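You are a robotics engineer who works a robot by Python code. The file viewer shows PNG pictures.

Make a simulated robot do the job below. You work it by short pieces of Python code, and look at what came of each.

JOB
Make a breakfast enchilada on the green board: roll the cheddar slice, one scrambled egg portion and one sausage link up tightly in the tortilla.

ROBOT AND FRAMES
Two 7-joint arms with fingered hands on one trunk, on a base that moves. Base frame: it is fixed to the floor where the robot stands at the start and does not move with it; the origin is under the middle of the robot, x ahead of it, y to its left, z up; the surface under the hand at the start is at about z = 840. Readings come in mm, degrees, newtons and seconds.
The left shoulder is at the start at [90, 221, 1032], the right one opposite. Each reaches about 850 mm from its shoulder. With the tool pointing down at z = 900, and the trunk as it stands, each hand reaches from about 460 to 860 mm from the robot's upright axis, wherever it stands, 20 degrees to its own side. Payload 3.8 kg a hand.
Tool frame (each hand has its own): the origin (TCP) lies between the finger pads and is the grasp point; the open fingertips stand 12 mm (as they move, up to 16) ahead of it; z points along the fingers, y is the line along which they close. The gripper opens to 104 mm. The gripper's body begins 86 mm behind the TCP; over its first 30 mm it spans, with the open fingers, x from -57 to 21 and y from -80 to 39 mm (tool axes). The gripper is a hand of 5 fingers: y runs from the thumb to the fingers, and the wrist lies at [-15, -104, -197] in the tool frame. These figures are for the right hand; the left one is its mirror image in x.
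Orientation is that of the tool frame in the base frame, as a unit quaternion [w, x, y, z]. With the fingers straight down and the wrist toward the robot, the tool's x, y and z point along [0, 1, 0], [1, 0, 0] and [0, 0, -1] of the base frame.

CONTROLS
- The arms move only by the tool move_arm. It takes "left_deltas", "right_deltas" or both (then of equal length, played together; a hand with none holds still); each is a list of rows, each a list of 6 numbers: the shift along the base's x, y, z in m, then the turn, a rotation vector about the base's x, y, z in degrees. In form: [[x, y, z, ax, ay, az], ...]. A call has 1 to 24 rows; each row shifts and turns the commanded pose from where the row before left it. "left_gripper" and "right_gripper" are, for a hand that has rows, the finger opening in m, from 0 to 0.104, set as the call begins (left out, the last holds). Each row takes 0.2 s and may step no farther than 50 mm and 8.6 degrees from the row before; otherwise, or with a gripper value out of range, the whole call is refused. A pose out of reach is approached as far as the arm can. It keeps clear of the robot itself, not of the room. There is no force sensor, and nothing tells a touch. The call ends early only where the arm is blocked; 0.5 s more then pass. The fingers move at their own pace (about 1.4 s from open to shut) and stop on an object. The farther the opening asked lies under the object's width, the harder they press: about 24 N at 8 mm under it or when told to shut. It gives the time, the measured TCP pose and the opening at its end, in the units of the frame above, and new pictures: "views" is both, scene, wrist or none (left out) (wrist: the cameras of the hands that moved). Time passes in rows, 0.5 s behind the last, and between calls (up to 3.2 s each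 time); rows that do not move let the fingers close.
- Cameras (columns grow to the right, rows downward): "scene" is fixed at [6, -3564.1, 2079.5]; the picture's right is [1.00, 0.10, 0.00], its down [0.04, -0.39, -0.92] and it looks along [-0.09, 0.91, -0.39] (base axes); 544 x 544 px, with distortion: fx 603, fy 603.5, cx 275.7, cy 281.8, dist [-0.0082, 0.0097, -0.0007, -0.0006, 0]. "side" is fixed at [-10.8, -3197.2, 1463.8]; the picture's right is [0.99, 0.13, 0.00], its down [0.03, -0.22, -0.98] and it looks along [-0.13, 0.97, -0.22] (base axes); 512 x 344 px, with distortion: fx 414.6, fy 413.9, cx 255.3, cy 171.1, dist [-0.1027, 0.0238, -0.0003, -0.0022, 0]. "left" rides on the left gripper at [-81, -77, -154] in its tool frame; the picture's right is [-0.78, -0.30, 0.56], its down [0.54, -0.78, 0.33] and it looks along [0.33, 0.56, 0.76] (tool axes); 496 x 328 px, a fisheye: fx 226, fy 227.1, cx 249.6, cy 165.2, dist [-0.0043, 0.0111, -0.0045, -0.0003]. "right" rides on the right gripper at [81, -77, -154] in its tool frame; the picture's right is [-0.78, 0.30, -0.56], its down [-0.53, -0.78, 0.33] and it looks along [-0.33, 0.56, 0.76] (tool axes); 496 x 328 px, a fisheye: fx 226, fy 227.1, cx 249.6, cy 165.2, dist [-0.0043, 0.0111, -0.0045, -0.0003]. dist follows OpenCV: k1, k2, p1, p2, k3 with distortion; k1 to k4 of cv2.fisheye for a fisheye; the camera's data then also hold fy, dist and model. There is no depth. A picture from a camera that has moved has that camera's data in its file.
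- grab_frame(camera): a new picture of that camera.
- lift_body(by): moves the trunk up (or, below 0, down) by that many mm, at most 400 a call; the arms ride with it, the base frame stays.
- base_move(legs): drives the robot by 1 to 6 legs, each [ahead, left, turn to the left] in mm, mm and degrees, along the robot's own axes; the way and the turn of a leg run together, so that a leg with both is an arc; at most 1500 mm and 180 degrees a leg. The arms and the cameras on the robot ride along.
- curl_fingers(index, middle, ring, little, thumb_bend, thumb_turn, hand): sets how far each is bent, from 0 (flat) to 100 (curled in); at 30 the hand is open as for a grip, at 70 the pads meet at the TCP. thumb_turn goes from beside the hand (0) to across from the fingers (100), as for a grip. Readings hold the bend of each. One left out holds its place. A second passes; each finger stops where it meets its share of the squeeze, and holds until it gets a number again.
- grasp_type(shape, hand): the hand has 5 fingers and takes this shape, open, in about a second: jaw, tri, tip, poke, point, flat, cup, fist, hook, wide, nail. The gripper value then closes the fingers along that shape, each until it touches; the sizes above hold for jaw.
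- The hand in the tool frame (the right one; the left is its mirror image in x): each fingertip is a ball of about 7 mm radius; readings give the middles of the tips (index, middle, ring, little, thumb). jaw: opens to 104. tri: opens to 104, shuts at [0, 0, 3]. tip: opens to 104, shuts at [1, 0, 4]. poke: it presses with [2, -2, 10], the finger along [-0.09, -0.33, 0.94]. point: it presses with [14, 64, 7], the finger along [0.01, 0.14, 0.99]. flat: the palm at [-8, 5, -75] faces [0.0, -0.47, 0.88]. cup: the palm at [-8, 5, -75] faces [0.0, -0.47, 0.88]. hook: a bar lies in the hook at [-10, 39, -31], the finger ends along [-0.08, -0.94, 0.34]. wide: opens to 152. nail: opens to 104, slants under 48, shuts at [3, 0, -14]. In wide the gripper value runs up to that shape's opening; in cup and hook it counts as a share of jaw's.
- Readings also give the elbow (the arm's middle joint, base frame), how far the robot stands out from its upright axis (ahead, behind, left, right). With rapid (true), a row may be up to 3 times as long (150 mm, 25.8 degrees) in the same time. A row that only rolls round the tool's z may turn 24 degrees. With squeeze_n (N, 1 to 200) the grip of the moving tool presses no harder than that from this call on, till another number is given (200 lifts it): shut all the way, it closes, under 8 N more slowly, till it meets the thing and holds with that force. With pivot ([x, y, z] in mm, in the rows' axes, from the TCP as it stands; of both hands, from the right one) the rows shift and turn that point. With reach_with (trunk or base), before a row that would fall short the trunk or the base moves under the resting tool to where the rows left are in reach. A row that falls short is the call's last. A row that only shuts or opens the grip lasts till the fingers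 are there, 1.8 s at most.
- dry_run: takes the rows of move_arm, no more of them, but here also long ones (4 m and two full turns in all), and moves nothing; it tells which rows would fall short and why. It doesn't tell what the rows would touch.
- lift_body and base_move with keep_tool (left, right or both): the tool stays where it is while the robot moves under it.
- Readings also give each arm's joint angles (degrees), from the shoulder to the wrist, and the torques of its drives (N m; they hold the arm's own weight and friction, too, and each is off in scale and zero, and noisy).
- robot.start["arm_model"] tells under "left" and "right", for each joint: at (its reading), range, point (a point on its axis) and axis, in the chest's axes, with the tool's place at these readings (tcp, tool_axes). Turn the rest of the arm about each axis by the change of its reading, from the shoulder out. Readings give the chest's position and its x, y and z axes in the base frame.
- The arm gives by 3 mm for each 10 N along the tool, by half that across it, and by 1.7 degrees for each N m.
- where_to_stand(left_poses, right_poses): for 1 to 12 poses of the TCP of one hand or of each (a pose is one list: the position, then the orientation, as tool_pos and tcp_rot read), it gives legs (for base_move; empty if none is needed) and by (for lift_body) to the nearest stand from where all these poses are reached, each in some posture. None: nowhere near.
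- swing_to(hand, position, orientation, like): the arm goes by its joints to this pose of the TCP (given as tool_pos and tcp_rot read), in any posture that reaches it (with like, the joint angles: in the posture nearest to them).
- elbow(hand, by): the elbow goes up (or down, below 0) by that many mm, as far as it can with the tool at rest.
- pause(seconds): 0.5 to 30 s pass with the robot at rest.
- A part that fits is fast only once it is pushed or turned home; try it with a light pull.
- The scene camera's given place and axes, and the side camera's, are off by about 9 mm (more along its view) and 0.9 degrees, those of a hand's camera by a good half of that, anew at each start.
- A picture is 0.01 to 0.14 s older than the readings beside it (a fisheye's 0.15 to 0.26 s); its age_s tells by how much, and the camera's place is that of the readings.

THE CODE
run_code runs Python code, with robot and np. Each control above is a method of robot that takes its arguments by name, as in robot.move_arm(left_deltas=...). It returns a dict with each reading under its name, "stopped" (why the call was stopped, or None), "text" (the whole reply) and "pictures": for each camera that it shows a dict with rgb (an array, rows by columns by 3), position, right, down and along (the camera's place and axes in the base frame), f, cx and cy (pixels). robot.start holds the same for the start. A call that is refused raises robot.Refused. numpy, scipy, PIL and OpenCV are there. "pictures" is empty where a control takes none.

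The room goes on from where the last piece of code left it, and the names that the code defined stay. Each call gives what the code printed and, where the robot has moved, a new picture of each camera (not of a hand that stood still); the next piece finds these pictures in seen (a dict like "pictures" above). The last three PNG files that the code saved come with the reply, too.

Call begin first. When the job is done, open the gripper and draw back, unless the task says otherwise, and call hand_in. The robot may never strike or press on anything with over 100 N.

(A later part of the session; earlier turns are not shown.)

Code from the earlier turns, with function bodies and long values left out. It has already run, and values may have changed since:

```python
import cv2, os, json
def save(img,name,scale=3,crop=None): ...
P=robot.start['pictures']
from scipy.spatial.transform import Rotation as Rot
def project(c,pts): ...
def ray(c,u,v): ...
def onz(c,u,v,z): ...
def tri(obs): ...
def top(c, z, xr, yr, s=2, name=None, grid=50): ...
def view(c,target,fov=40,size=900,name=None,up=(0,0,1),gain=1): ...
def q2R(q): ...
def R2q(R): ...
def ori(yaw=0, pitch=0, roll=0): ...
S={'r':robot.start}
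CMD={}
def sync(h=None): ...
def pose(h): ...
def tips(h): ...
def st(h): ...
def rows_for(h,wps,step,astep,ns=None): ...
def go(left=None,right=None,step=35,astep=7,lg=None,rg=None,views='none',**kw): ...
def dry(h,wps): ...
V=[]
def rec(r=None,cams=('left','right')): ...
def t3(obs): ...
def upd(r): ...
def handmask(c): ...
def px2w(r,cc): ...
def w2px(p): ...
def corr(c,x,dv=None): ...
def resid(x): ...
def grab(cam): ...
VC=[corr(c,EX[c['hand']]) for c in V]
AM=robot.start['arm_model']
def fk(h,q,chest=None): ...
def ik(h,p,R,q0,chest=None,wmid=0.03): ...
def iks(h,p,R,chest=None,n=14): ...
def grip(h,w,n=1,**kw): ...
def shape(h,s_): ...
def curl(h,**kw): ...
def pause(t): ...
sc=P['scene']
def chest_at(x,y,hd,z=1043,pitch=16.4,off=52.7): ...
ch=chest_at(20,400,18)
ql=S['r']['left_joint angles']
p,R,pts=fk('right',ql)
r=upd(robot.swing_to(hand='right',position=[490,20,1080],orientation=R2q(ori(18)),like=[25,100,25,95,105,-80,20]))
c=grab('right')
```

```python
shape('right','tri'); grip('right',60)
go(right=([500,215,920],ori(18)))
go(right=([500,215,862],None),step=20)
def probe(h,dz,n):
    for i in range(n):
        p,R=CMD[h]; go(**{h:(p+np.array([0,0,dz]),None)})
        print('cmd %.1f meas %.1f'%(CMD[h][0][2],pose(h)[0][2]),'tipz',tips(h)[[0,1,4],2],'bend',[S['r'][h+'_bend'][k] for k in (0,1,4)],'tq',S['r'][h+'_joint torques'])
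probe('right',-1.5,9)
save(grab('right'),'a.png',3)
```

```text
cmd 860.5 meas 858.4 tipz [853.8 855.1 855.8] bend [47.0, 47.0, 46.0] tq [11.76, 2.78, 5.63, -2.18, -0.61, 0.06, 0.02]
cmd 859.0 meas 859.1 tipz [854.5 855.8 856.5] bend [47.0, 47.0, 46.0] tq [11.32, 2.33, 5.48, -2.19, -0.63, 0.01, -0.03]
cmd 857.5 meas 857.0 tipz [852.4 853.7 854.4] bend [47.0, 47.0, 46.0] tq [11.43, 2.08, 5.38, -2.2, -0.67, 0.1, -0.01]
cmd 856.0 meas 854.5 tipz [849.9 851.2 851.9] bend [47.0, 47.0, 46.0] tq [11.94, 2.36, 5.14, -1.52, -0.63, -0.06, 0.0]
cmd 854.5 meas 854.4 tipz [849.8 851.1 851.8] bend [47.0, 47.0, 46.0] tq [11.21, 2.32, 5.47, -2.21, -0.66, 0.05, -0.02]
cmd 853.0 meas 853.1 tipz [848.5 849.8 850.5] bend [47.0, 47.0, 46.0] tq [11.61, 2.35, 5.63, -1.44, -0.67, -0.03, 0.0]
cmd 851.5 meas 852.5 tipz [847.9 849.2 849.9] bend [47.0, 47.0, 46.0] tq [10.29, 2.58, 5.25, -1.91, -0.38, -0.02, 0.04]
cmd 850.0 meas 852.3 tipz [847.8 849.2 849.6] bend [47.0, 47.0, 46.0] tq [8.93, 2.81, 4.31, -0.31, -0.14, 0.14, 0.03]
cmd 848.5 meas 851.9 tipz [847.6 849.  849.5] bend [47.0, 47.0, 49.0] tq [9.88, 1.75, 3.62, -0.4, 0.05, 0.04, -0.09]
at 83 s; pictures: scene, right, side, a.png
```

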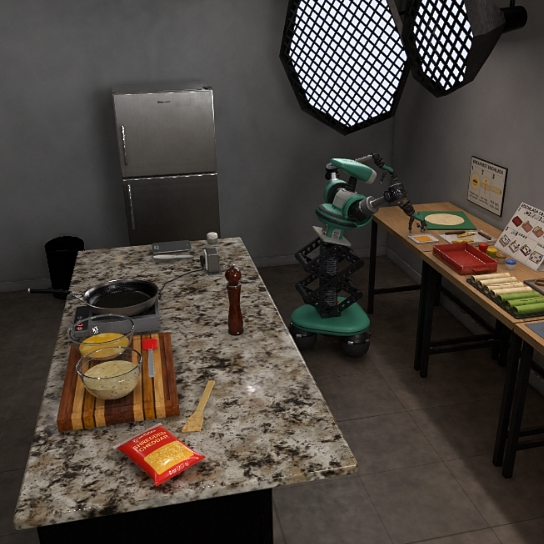

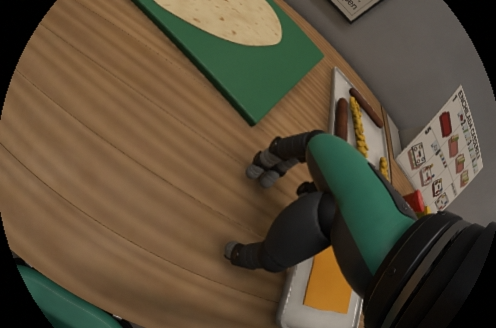

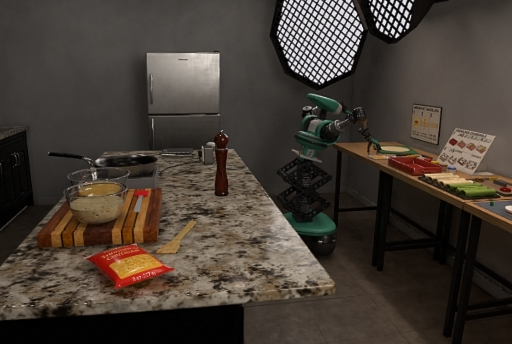

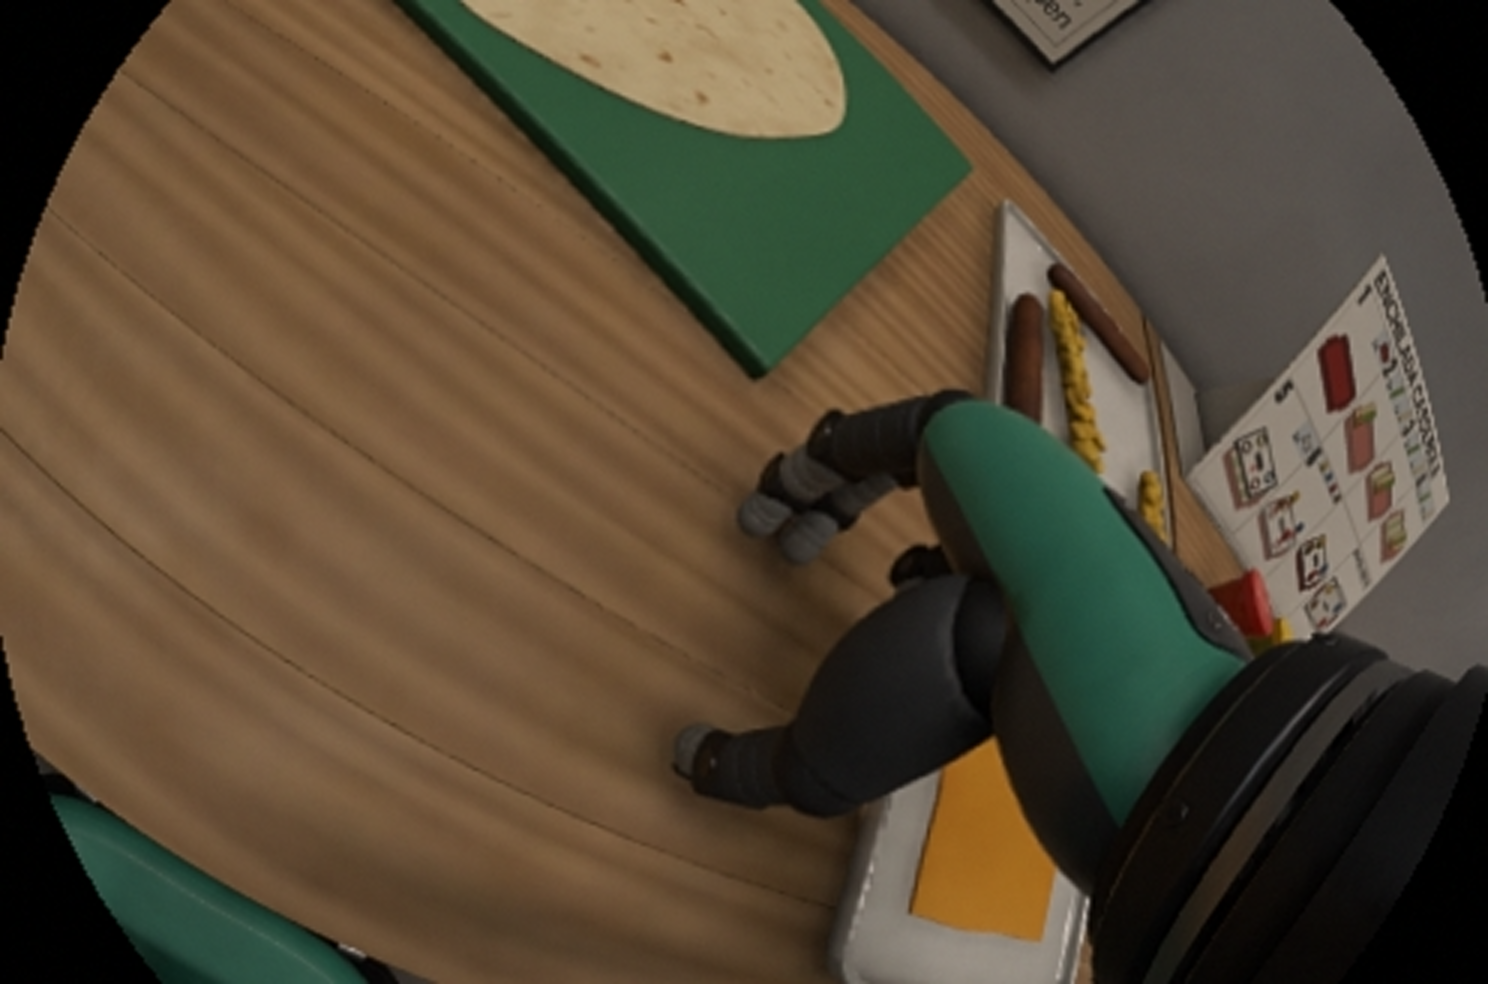

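```python
go(right=([500,215,910],None),step=20)
def lim(h,q):
    rg=np.array(AM[h]['range']); return np.min(np.minimum(q-rg[:,0],rg[:,1]-q))
def campose(h,p,R):
    sx=1 if h=='right' else -1
    c=dict(V[1]); 
    c['position']=np.array(p)+R.apply([81*sx,-77,-154]); c['right']=R.apply([-0.7764,0.2957*sx,-0.5567*sx]); c['down']=R.apply([-0.5344*sx,-0.7771,0.3325]); c['along']=R.apply([-0.3342*sx,0.5556,0.7612]); return c
def obs_info(h,p,R,target):
    c=campose(h,p,R); q,e=ik(h,np.array(p,float),R,S['r'][h+'_joint angles'])
    sx=1 if h=='right' else -1
    print('cam',c['position'],'pix',project(c,target),'wrist',np.array(p)+R.apply([-15*sx,-104,-197]),'q',q,'err %.1f'%e,'elbow',fk(h,q)[2][3])
obs_info('left',[540,250,930],ori(-50,30),[531,78,850])
obs_info('left',[570,230,920],ori(-60,35),[531,78,850])
obs_info('left',[600,200,920],ori(-70,35),[531,78,850])
go(right=([531,78,900],ori(18)),rg=45)
st('right')
save(grab('right'),'a.png',3)
```

```text
cam [ 385.6  308.  1024.9] pix [354.5 137.6] wrist [ 430.3  404.1 1048.6] q [-66.  147.   82.9 101.5  94.7 -17.9   1. ] err 6.3 elbow [ 190.9  640.9 1065.8]
cam [ 424.1  320.6 1002. ] pix [355.4 146.9] wrist [ 483.9  409.1 1021.7] q [-66.  147.   77.5  98.  154.1 -10.4 -62.5] err 39.9 elbow [ 190.9  641.3 1063.1]
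cam [ 472.1  314.6 1002. ] pix [358.9 154.8] wrist [ 546.3  391.4 1021.7] q [-66.  147.   77.9  97.6 164.  -12.2 -75.7] err 87.9 elbow [ 190.9  641.3 1063.3]
right pos [531.5  79.1 898.8] err [ 0.5  1.1 -1.2] rerr [ 0.1 -0.1 -0.2] w 43.5 bend [53.0, 52.0, 95.0, 96.0, 53.0, 100.0]
at 86 s; pictures: scene, right, side, a.png
```

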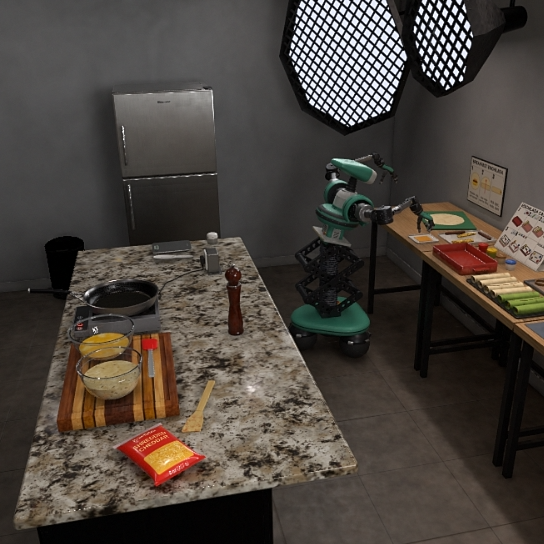

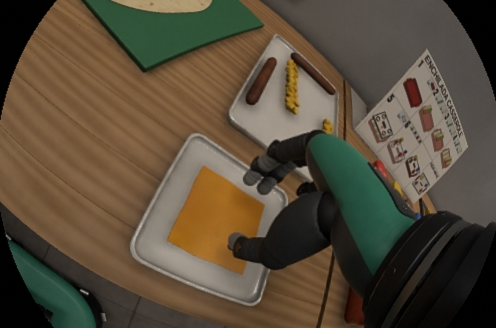

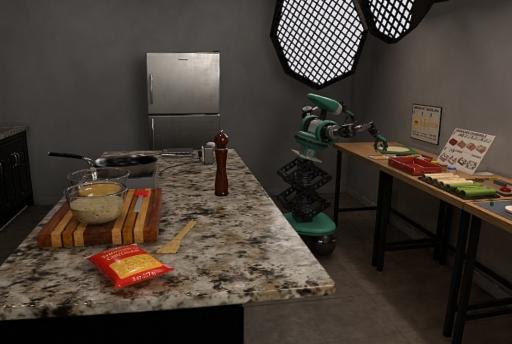

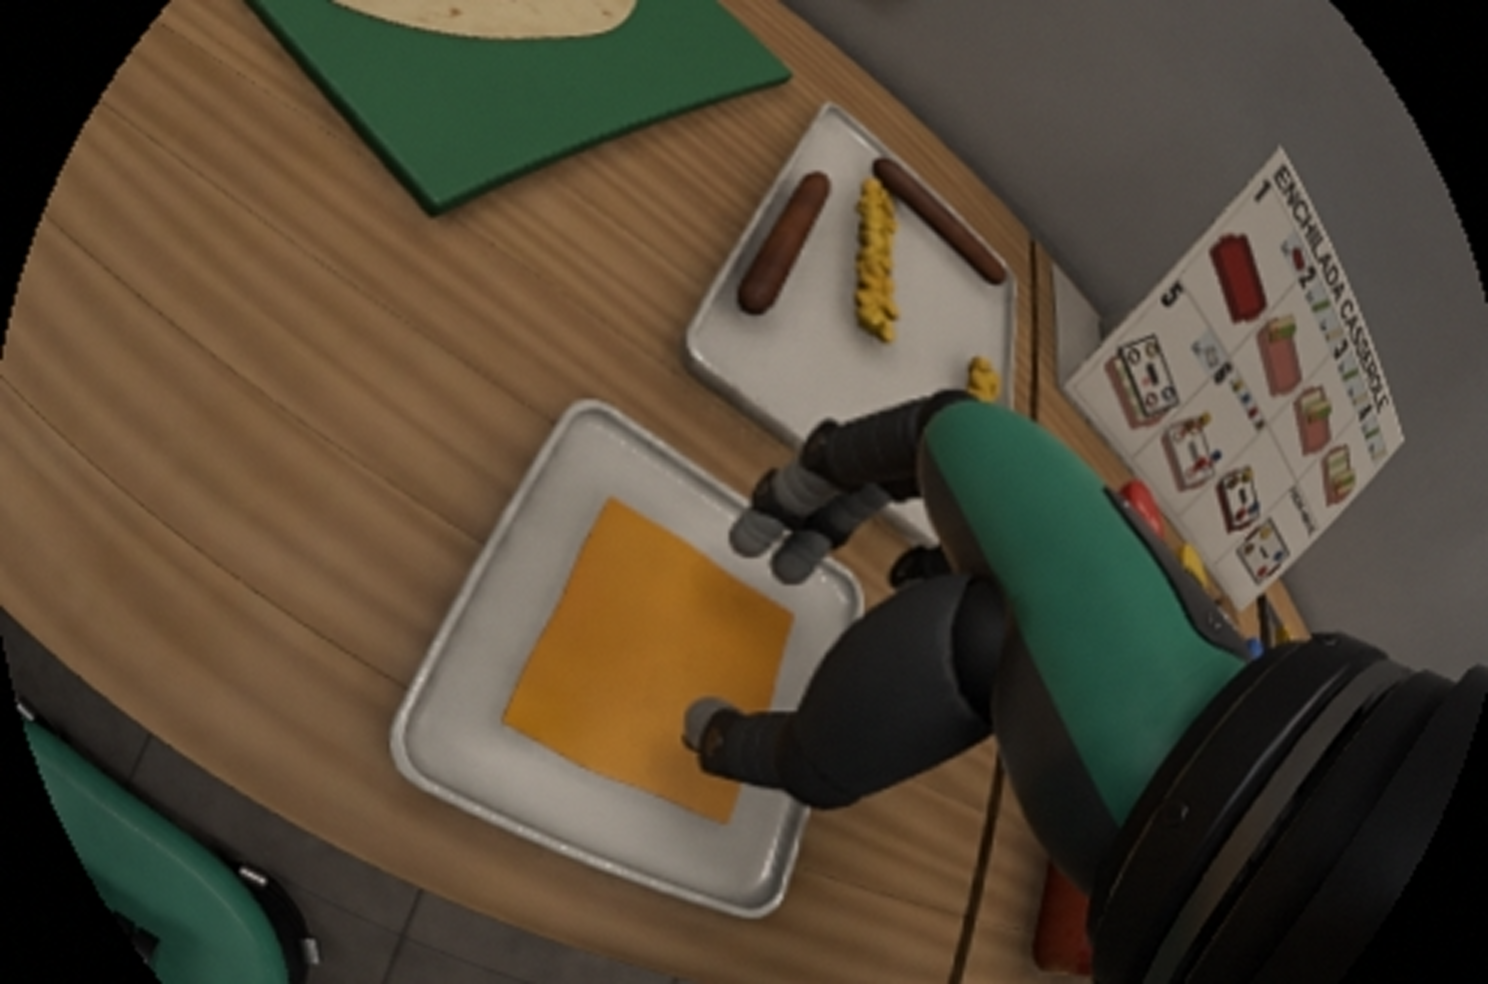

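```python
go(right=([531,78,866],ori(18,1.3)),step=15)
probe('right',-1.5,7)
save(grab('right'),'a.png',5,(130,120,330,328))
```

```text
cmd 864.5 meas 864.8 tipz [861.7 861.5 860.6] bend [53.0, 52.0, 53.0] tq [8.54, 7.47, 6.69, 0.31, -0.59, 0.41, 0.0]
cmd 863.0 meas 862.7 tipz [859.6 859.3 858.5] bend [53.0, 52.0, 53.0] tq [8.17, 7.14, 6.57, 0.13, -0.55, 0.35, 0.0]
cmd 861.5 meas 861.1 tipz [858.  857.8 856.9] bend [53.0, 52.0, 53.0] tq [8.69, 6.42, 6.54, 0.38, -0.61, 0.42, -0.01]
cmd 860.0 meas 860.5 tipz [857.4 857.2 856.3] bend [53.0, 52.0, 53.0] tq [8.51, 7.72, 6.79, -0.31, -0.57, 0.41, -0.04]
cmd 858.5 meas 858.8 tipz [855.7 855.5 854.6] bend [53.0, 52.0, 53.0] tq [8.16, 7.99, 6.61, -0.33, -0.36, 0.34, -0.07]
cmd 857.0 meas 858.6 tipz [855.5 855.3 854.4] bend [53.0, 52.0, 52.0] tq [6.98, 6.93, 5.08, -0.07, -0.41, 0.22, 0.05]
cmd 855.5 meas 858.4 tipz [855.3 855.1 854.2] bend [53.0, 52.0, 52.0] tq [6.46, 7.17, 4.43, 0.46, -0.13, -0.08, -0.15]
at 90 s; pictures: scene, right, side, a.png
```

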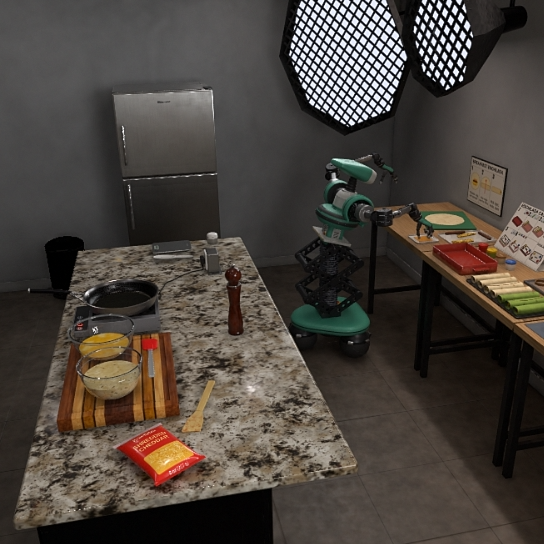

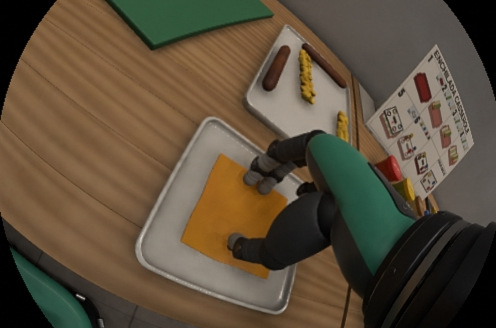

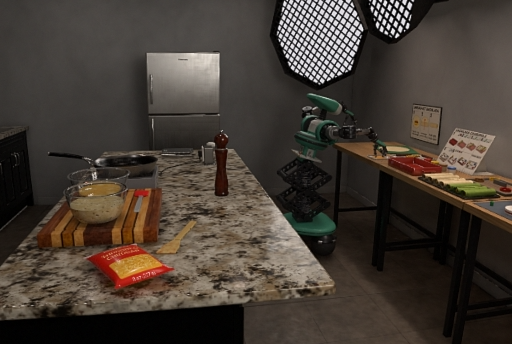

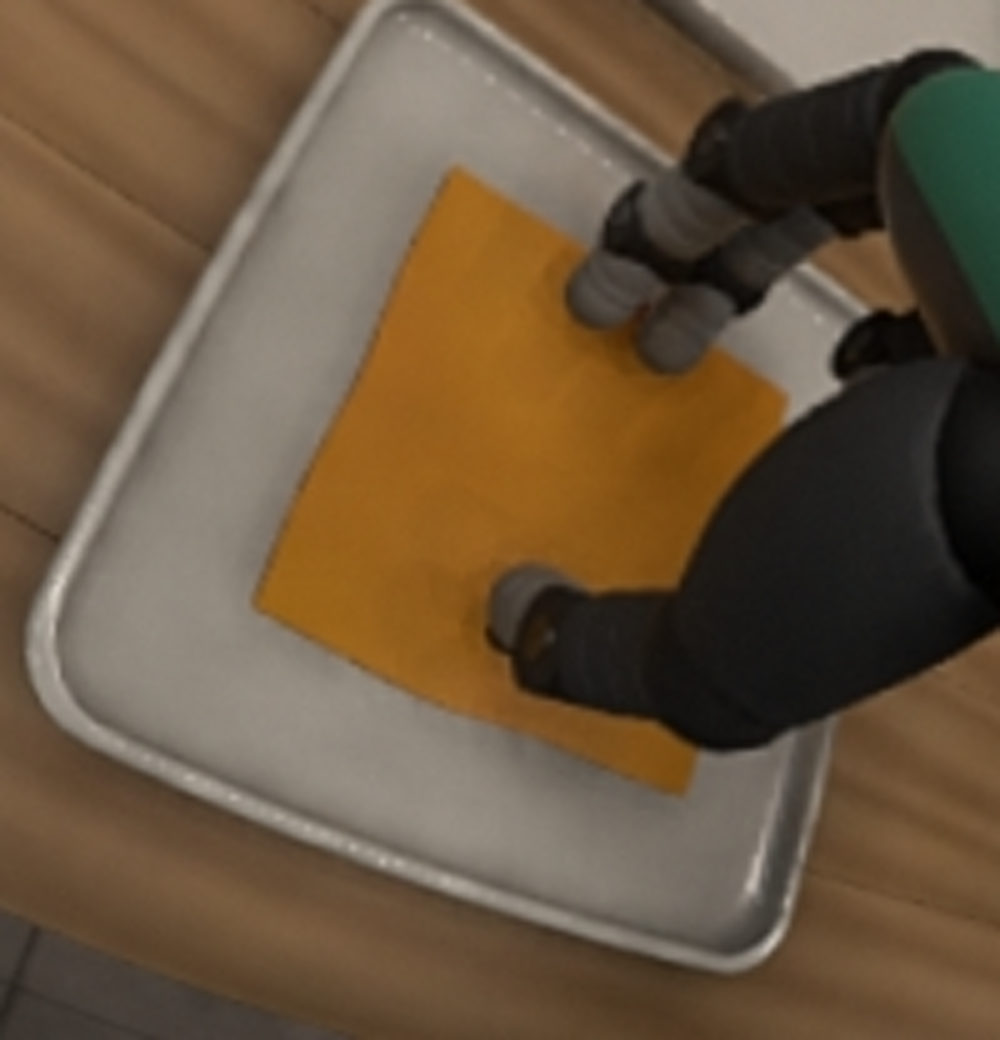

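```python
go(right=([531,78,857],None))
grip('right',25,squeeze_n=8); st('right'); print(S['r']['right_fingertips'],S['r']['right_joint torques'])
save(grab('right'),'a.png',5,(130,120,330,328))
```

```text
right pos [531.3  78.6 857.7] err [0.3 0.6 0.7] rerr [-0.2  0.3 -0.3] w 24.8 bend [63.0, 63.0, 96.0, 97.0, 60.0, 100.0]
[[8.6, 16.4, 4.0], [-9.1, 17.3, 3.1], [-24.4, -6.6, -56.7], [-36.2, -7.5, -63.3], [0.2, -19.6, 2.2]] [7.28, 6.1, 5.3, -0.08, -0.62, 0.38, 0.0]
at 93 s; pictures: scene, right, side, a.png
```

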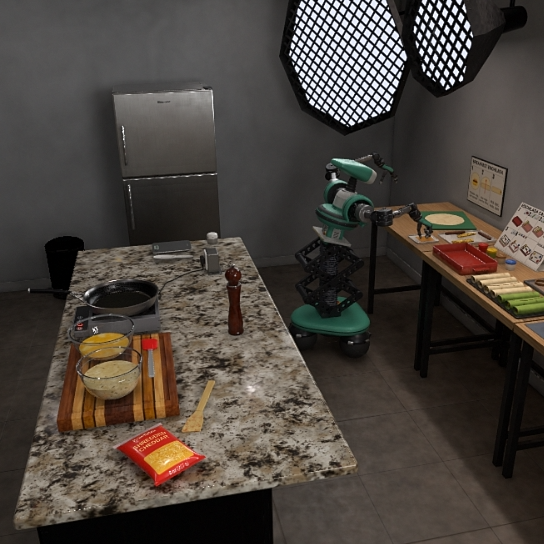

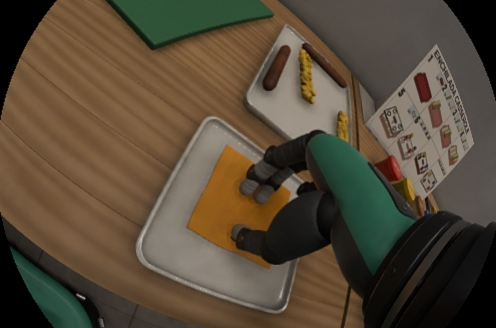

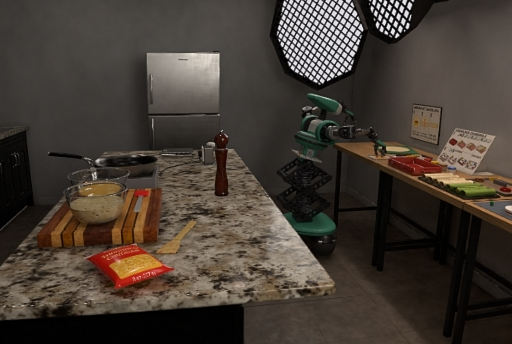

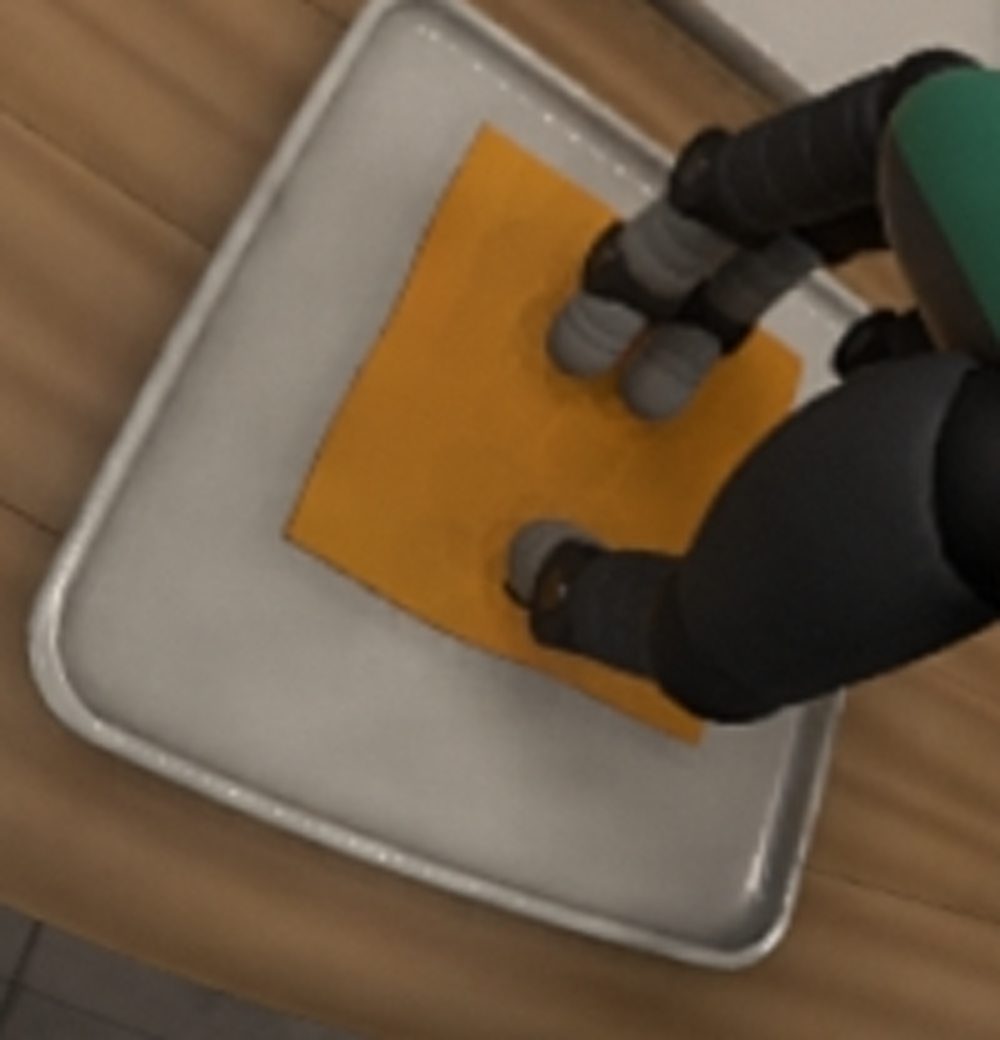

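```python
go(right=([531,78,872],None),step=10)
grip('right',50)
go(right=([542,82,872],ori(18,-0.7)))
go(right=([542,82,861],None),step=6)
probe('right',-2,3)
c0=grab('right')
grip('right',28); st('right'); print(S['r']['right_fingertips'],S['r']['right_joint torques'])
save(c0,'a.png',4,(130,120,330,328));save(grab('right'),'b.png',4,(130,120,330,328))
```

```text
cmd 859.0 meas 858.1 tipz [853.8 853.9 855.2] bend [51.0, 51.0, 51.0] tq [9.26, 6.84, 6.55, -0.33, -0.56, 0.39, 0.01]
cmd 857.0 meas 857.6 tipz [853.3 853.5 854.7] bend [51.0, 51.0, 51.0] tq [7.28, 6.01, 5.49, 0.17, -0.19, 0.21, 0.01]
cmd 855.0 meas 858.3 tipz [854.  854.9 855.3] bend [51.0, 51.0, 51.0] tq [6.0, 7.01, 4.5, 0.14, 0.01, -0.01, -0.05]
right pos [543.6  83.3 858.6] err [1.6 1.3 3.6] rerr [ 0.1 -0.4 -0.3] w 31.9 bend [54.0, 58.0, 95.0, 96.0, 58.0, 100.0]
[[9.2, 26.2, 4.6], [-8.7, 22.7, 4.2], [-24.8, -6.9, -55.3], [-35.9, -7.4, -61.9], [-0.3, -25.3, 2.3]] [5.43, 6.24, 2.75, 1.2, 0.52, -0.67, -0.17]
at 98 s; pictures: scene, right, side, a.png, b.png
```

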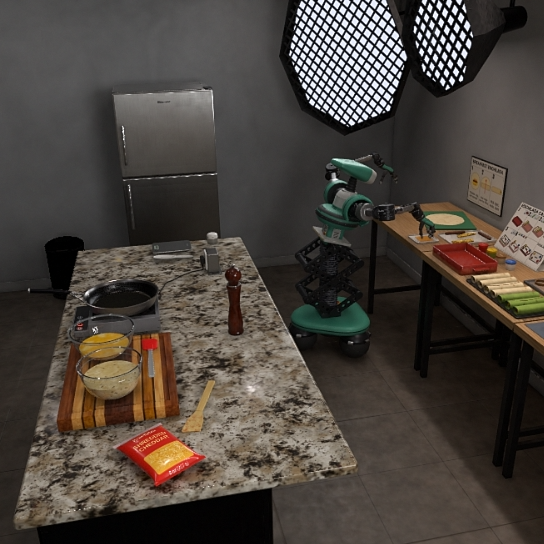

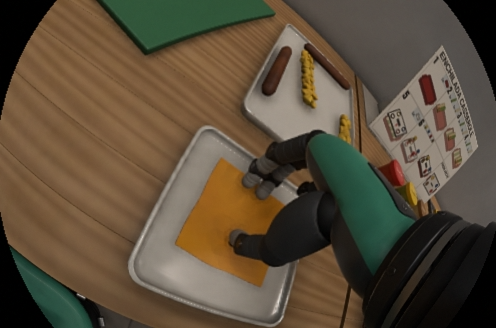

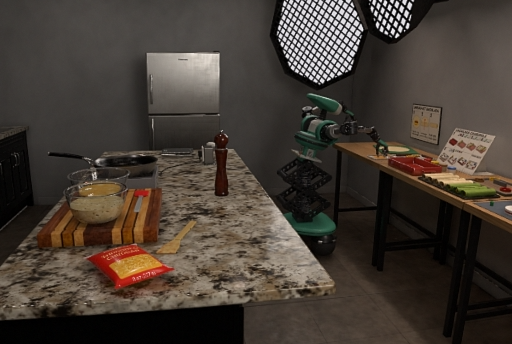

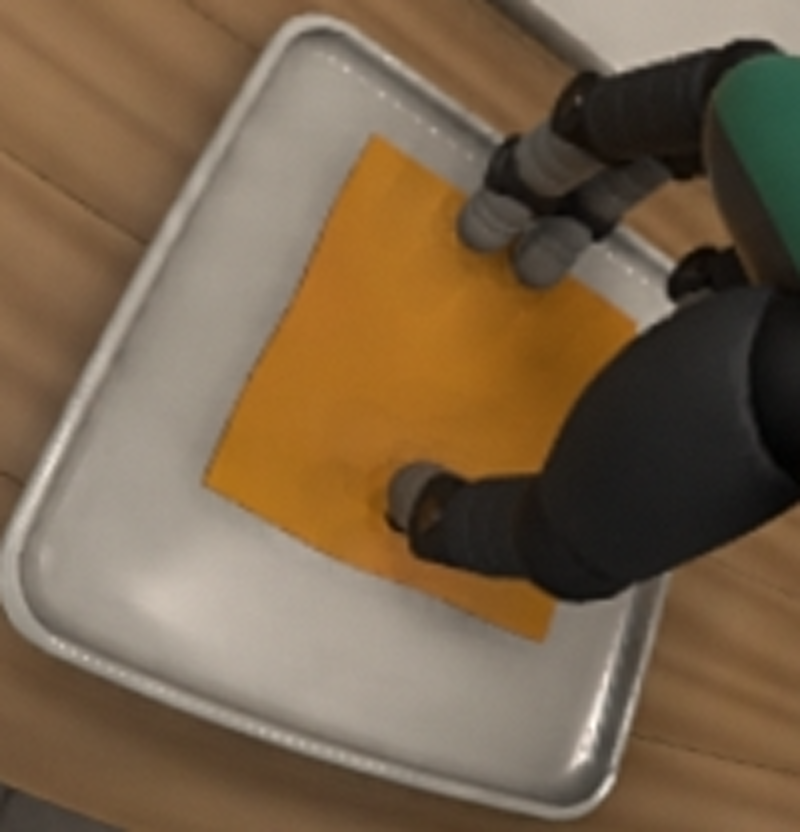

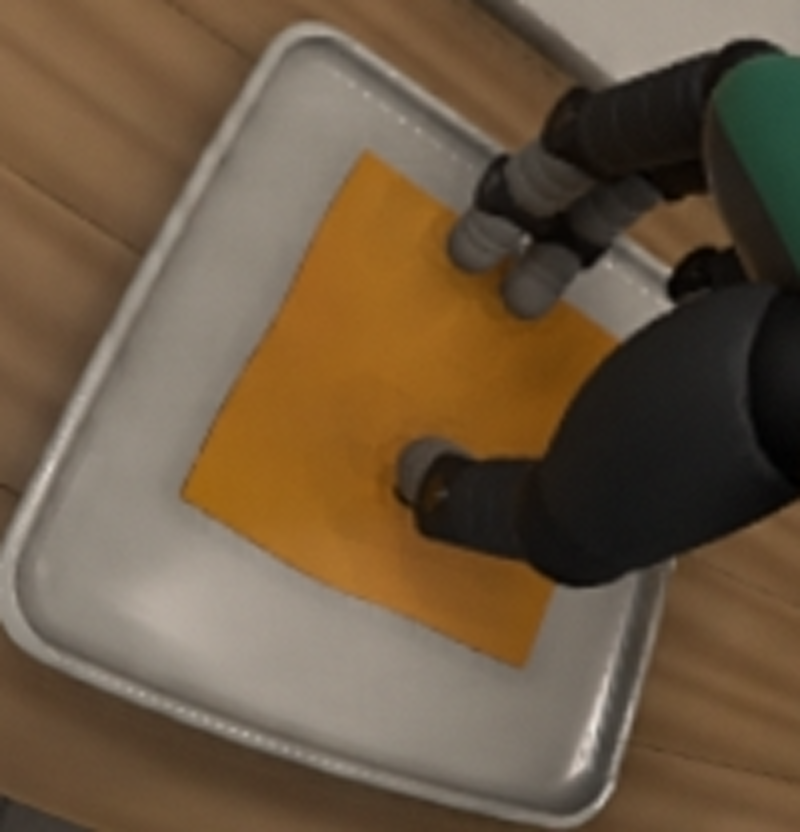

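```python
def wrench(h,tq0):
    q=np.array(S['r'][h+'_joint angles']); p0,R0_,_=fk(h,q); J=np.zeros((6,7))
    for i in range(7):
        d=q.copy(); d[i]+=0.1; p,R,_=fk(h,d)
        J[:3,i]=(p-p0)/1000/np.radians(0.1); J[3:,i]=(R*R0_.inv()).as_rotvec()/np.radians(0.1)
    dt=-(np.array(S['r'][h+'_joint torques'])-tq0)
    W=np.diag(1/np.array([.45,.45,.25,.35,.04,.04,.04]))
    A=np.vstack([W@J.T,np.diag([0.1,0.1,0.02,3,3,10])]); b=np.concatenate([W@dt,np.zeros(6)])
    return np.linalg.lstsq(A,b,rcond=None)[0]
print(np.round(wrench('right',np.array([8.6,7.1,6.6,0,-0.58,0.39,0])),2).tolist())
go(right=([542,82,900],None),step=10)
grip('right',60)
c=grab('right'); top(c,846,(430,640),(-30,180),4,'a.png',25)
```

```text
[3.72, 2.01, 6.54, -0.03, -0.28, -0.1]
at 100 s; pictures: scene, right, side, a.png
```

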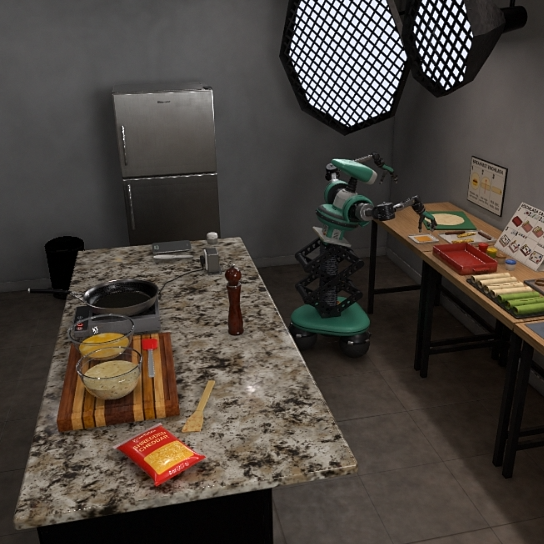

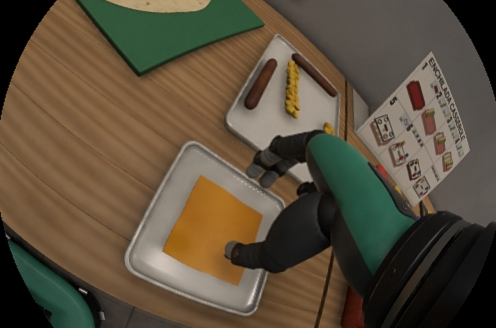

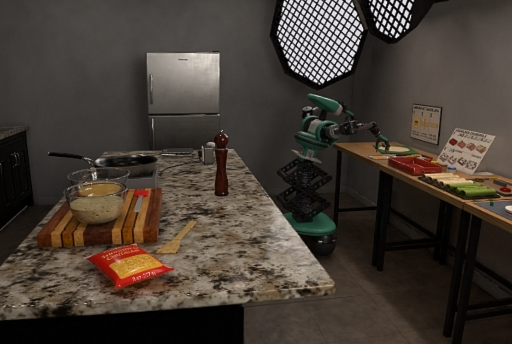

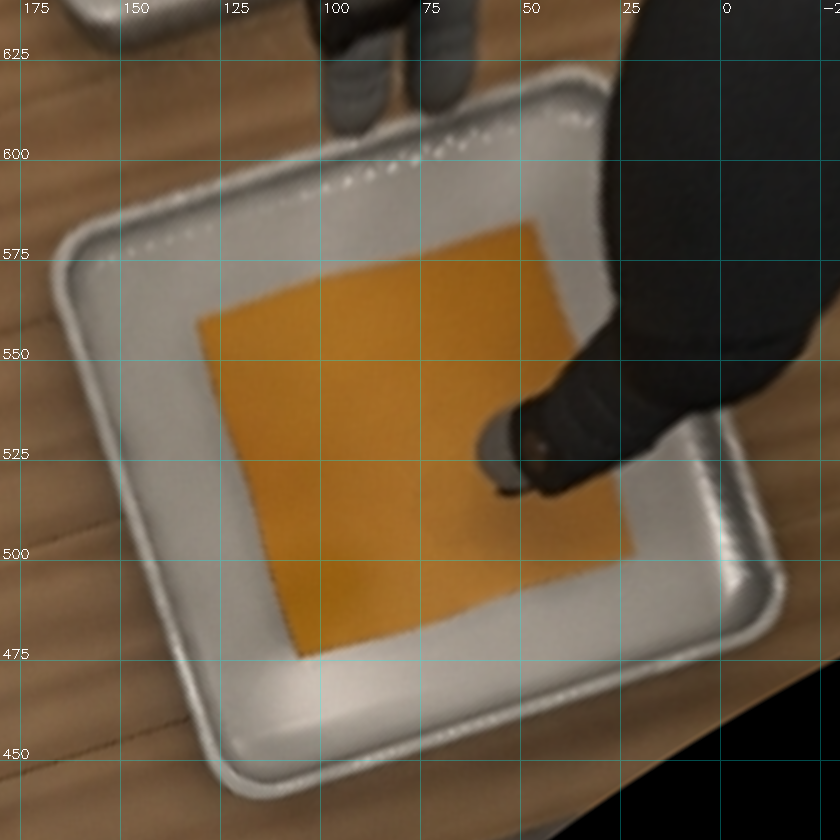

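```python
grip('right',45)
go(right=([531,78,864],ori(18,0.6)),step=12)
def tqavg(h,n=4):
    t=[]
    for i in range(n): pause(0.5); t.append(S['r'][h+'_joint torques'])
    return np.mean(t,0)
def wr(h,tq0,n=3,yaw=18):
    t=tqavg(h,n); S['r'][h+'_joint torques']=list(t); w=wrench(h,tq0); Rz=Rot.from_euler('z',-yaw,degrees=True)
    F=Rz.apply(w[:3]);Mo=Rz.apply(w[3:])
    print('F',np.round(F,1),'M',np.round(Mo,2).tolist(),'cop fwd %.0f'%((-Mo[1]*1000-12*F[0])/max(F[2],1)))
    return F,Mo
tq0=tqavg('right'); print(tq0)
probe('right',-3,3); wr('right',tq0); print(S['r']['right_fingertips'])
```

```text
[ 8.6  7.3  6.8 -0.1 -0.5  0.3  0. ]
cmd 861.0 meas 861.2 tipz [857.4 857.7 857.7] bend [52.0, 52.0, 51.0] tq [8.48, 6.54, 6.32, 0.25, -0.55, 0.41, -0.02]
cmd 858.0 meas 858.7 tipz [854.8 855.1 855.3] bend [52.0, 52.0, 51.0] tq [8.61, 7.4, 6.23, 0.3, -0.39, 0.17, -0.04]
cmd 855.0 meas 858.6 tipz [854.8 855.1 855.1] bend [52.0, 52.0, 52.0] tq [5.99, 7.31, 4.33, -0.03, -0.18, -0.14, -0.16]
F [-1.3  0.3  7.5] M [0.11, 0.14, -0.02] cop fwd -17
[[9.1, 29.8, 4.2], [-8.9, 29.5, 3.9], [-24.6, -7.4, -55.2], [-36.0, -7.8, -61.5], [0.2, -30.8, 3.4]]
at 108 s; pictures: scene, right, side
```

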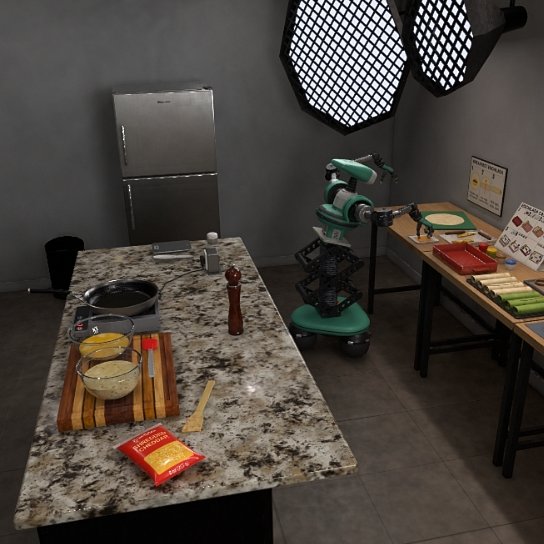

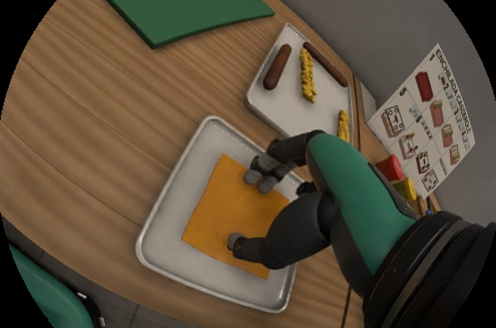

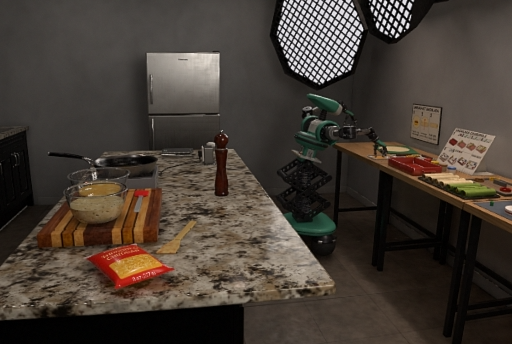

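```python
go(right=([531,78,854.5],ori(18,0.2))); wr('right',tq0)
grip('right',22,squeeze_n=16); st('right'); print(S['r']['right_fingertips']); wr('right',tq0)
save(grab('right'),'a.png',5,(130,120,330,328))
```

```text
F [0.8 0.2 8. ] M [-0.02, 0.16, -0.02] cop fwd -22
right pos [531.2  78.8 857.8] err [0.2 0.8 3.3] rerr [ 0.   0.1 -0.3] w 32.0 bend [62.0, 62.0, 97.0, 98.0, 59.0, 100.0]
[[7.4, 18.8, 3.3], [-8.8, 19.0, 1.4], [-24.6, -7.2, -57.8], [-36.3, -7.9, -64.9], [1.3, -16.2, 1.3]]
F [-0.2 -0.2  7.2] M [0.04, 0.04, -0.04] cop fwd -6
at 112 s; pictures: scene, right, side, a.png
```

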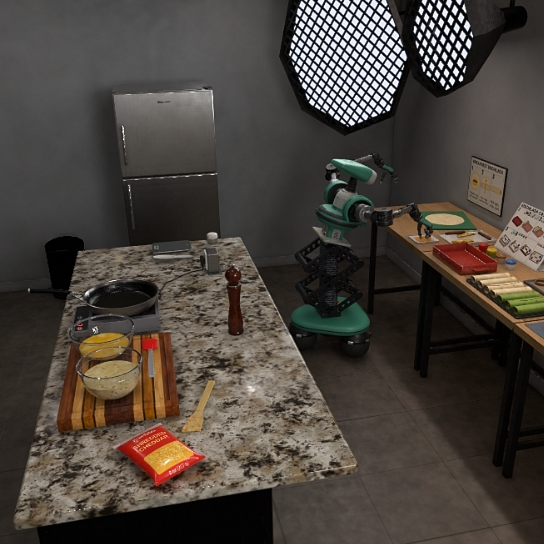

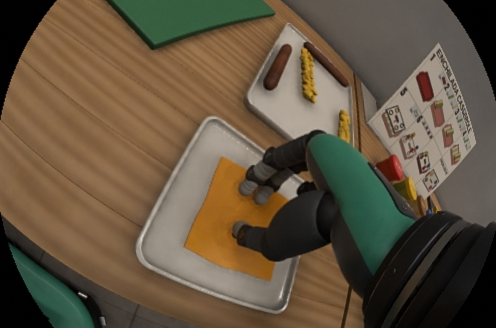

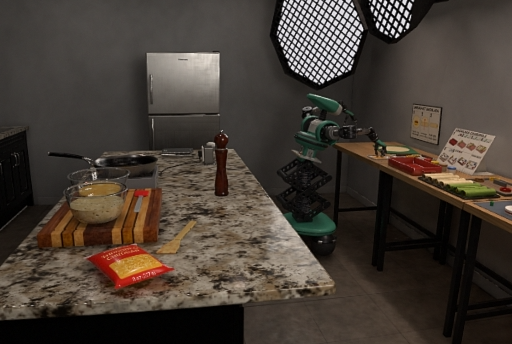

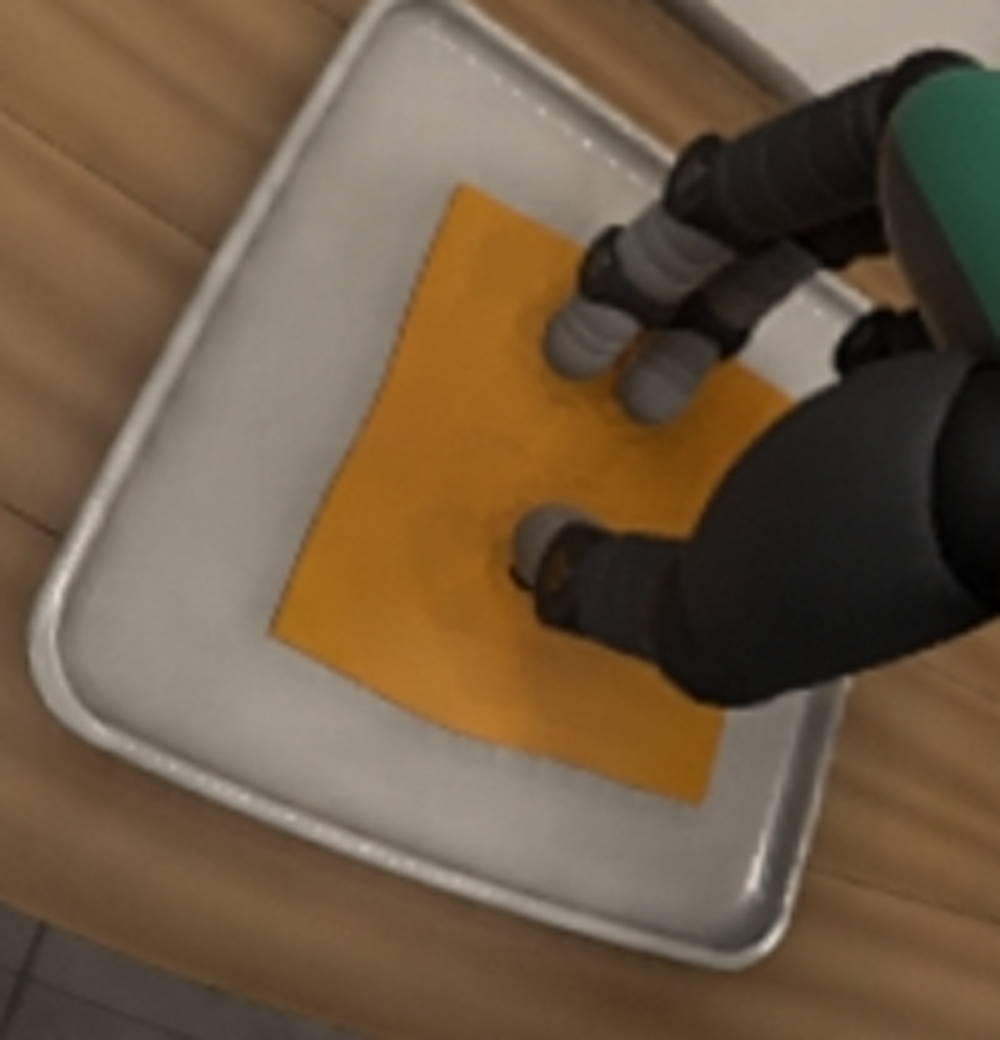

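```python
go(right=([531,78,880],None),step=10)
grip('right',60)
go(right=([510,40,905],ori(18,0)))
c=grab('right'); top(c,846,(430,640),(-30,180),4,'a.png',25)
def cheese_rect(c,z,xr,yr):
    im=top(c,z,xr,yr,2,grid=0); hsv=cv2.cvtColor(im,cv2.COLOR_RGB2HSV)
    m=((hsv[...,1]>175)&(hsv[...,0]>12)&(hsv[...,0]<24)&(hsv[...,2]>90)).astype(np.uint8)
    cs,_=cv2.findContours(m,cv2.RETR_EXTERNAL,cv2.CHAIN_APPROX_NONE); k=max(cs,key=cv2.contourArea)
    b=cv2.boxPoints(cv2.minAreaRect(k)); w=np.stack([xr[1]-b[:,1]/2,yr[1]-b[:,0]/2],1); return w,w.mean(0)
print(cheese_rect(c,846,(430,640),(-30,180)))
```

```text
(array([[558.8, 129.5],
       [589.1,  46.2],
       [505.2,  15.7],
       [474.9,  99. ]], dtype=float32), array([532. ,  72.6], dtype=float32))
at 116 s; pictures: scene, right, side, a.png
```

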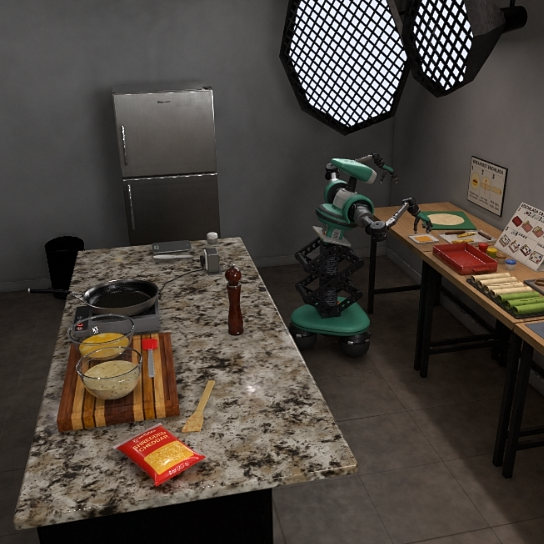

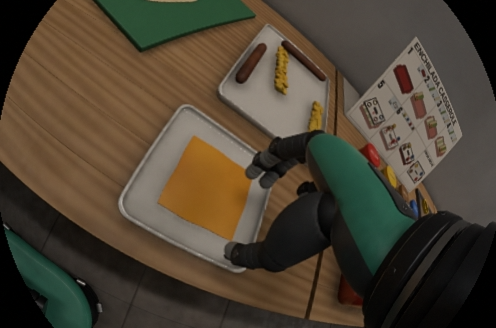

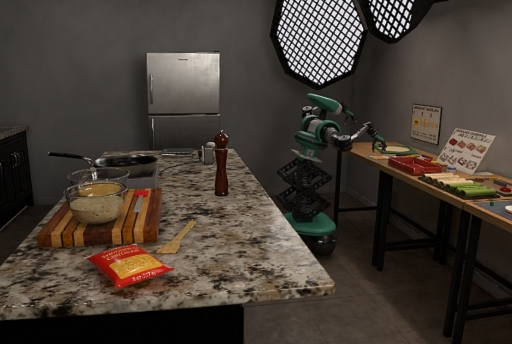

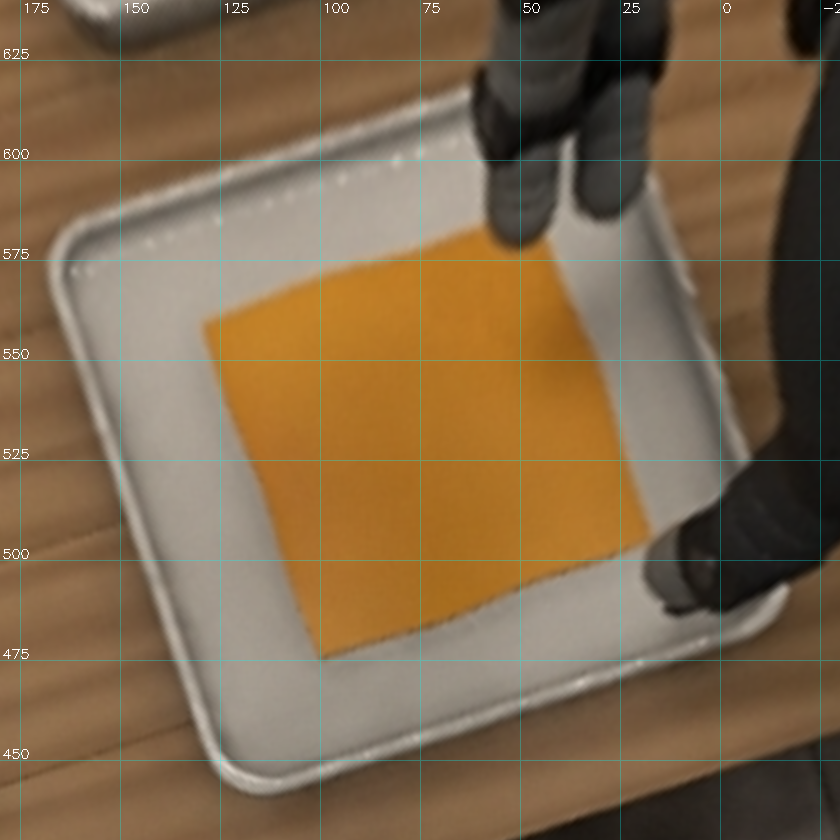

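```python
u20=np.array([np.cos(np.radians(20)),np.sin(np.radians(20)),0])
pc=np.array([532,72.6,0])-16*u20
go(right=(pc+[0,0,885],ori(20,2.5)))
go(right=(pc+[0,0,864],None),step=10)
tq0=tqavg('right',3)
probe('right',-2.5,4); wr('right',tq0,yaw=20); print(S['r']['right_fingertips'])
save(grab('right'),'a.png',5,(130,120,330,328))
```

```text
cmd 861.5 meas 861.0 tipz [858.7 858.7 856.5] bend [47.0, 47.0, 46.0] tq [6.98, 8.15, 6.87, 0.41, -0.44, 0.5, 0.01]
cmd 859.0 meas 858.2 tipz [855.9 855.9 853.8] bend [47.0, 47.0, 46.0] tq [6.37, 7.96, 5.62, 1.06, -0.46, 0.46, -0.02]
cmd 856.5 meas 859.0 tipz [856.6 856.6 854.4] bend [47.0, 47.0, 46.0] tq [6.4, 7.57, 4.88, 0.4, -0.22, 0.13, -0.05]
cmd 854.0 meas 858.7 tipz [856.3 856.3 854.1] bend [47.0, 47.0, 47.0] tq [4.11, 7.47, 3.15, 1.2, 0.06, 0.02, -0.07]
F [-1.  -1.7  9.3] M [0.06, 0.17, 0.05] cop fwd -18
[[8.4, 36.5, 3.9], [-9.1, 36.9, 3.9], [-24.7, -7.4, -54.5], [-36.6, -7.7, -61.9], [-0.1, -38.6, 2.4]]
at 123 s; pictures: scene, right, side, a.png
```

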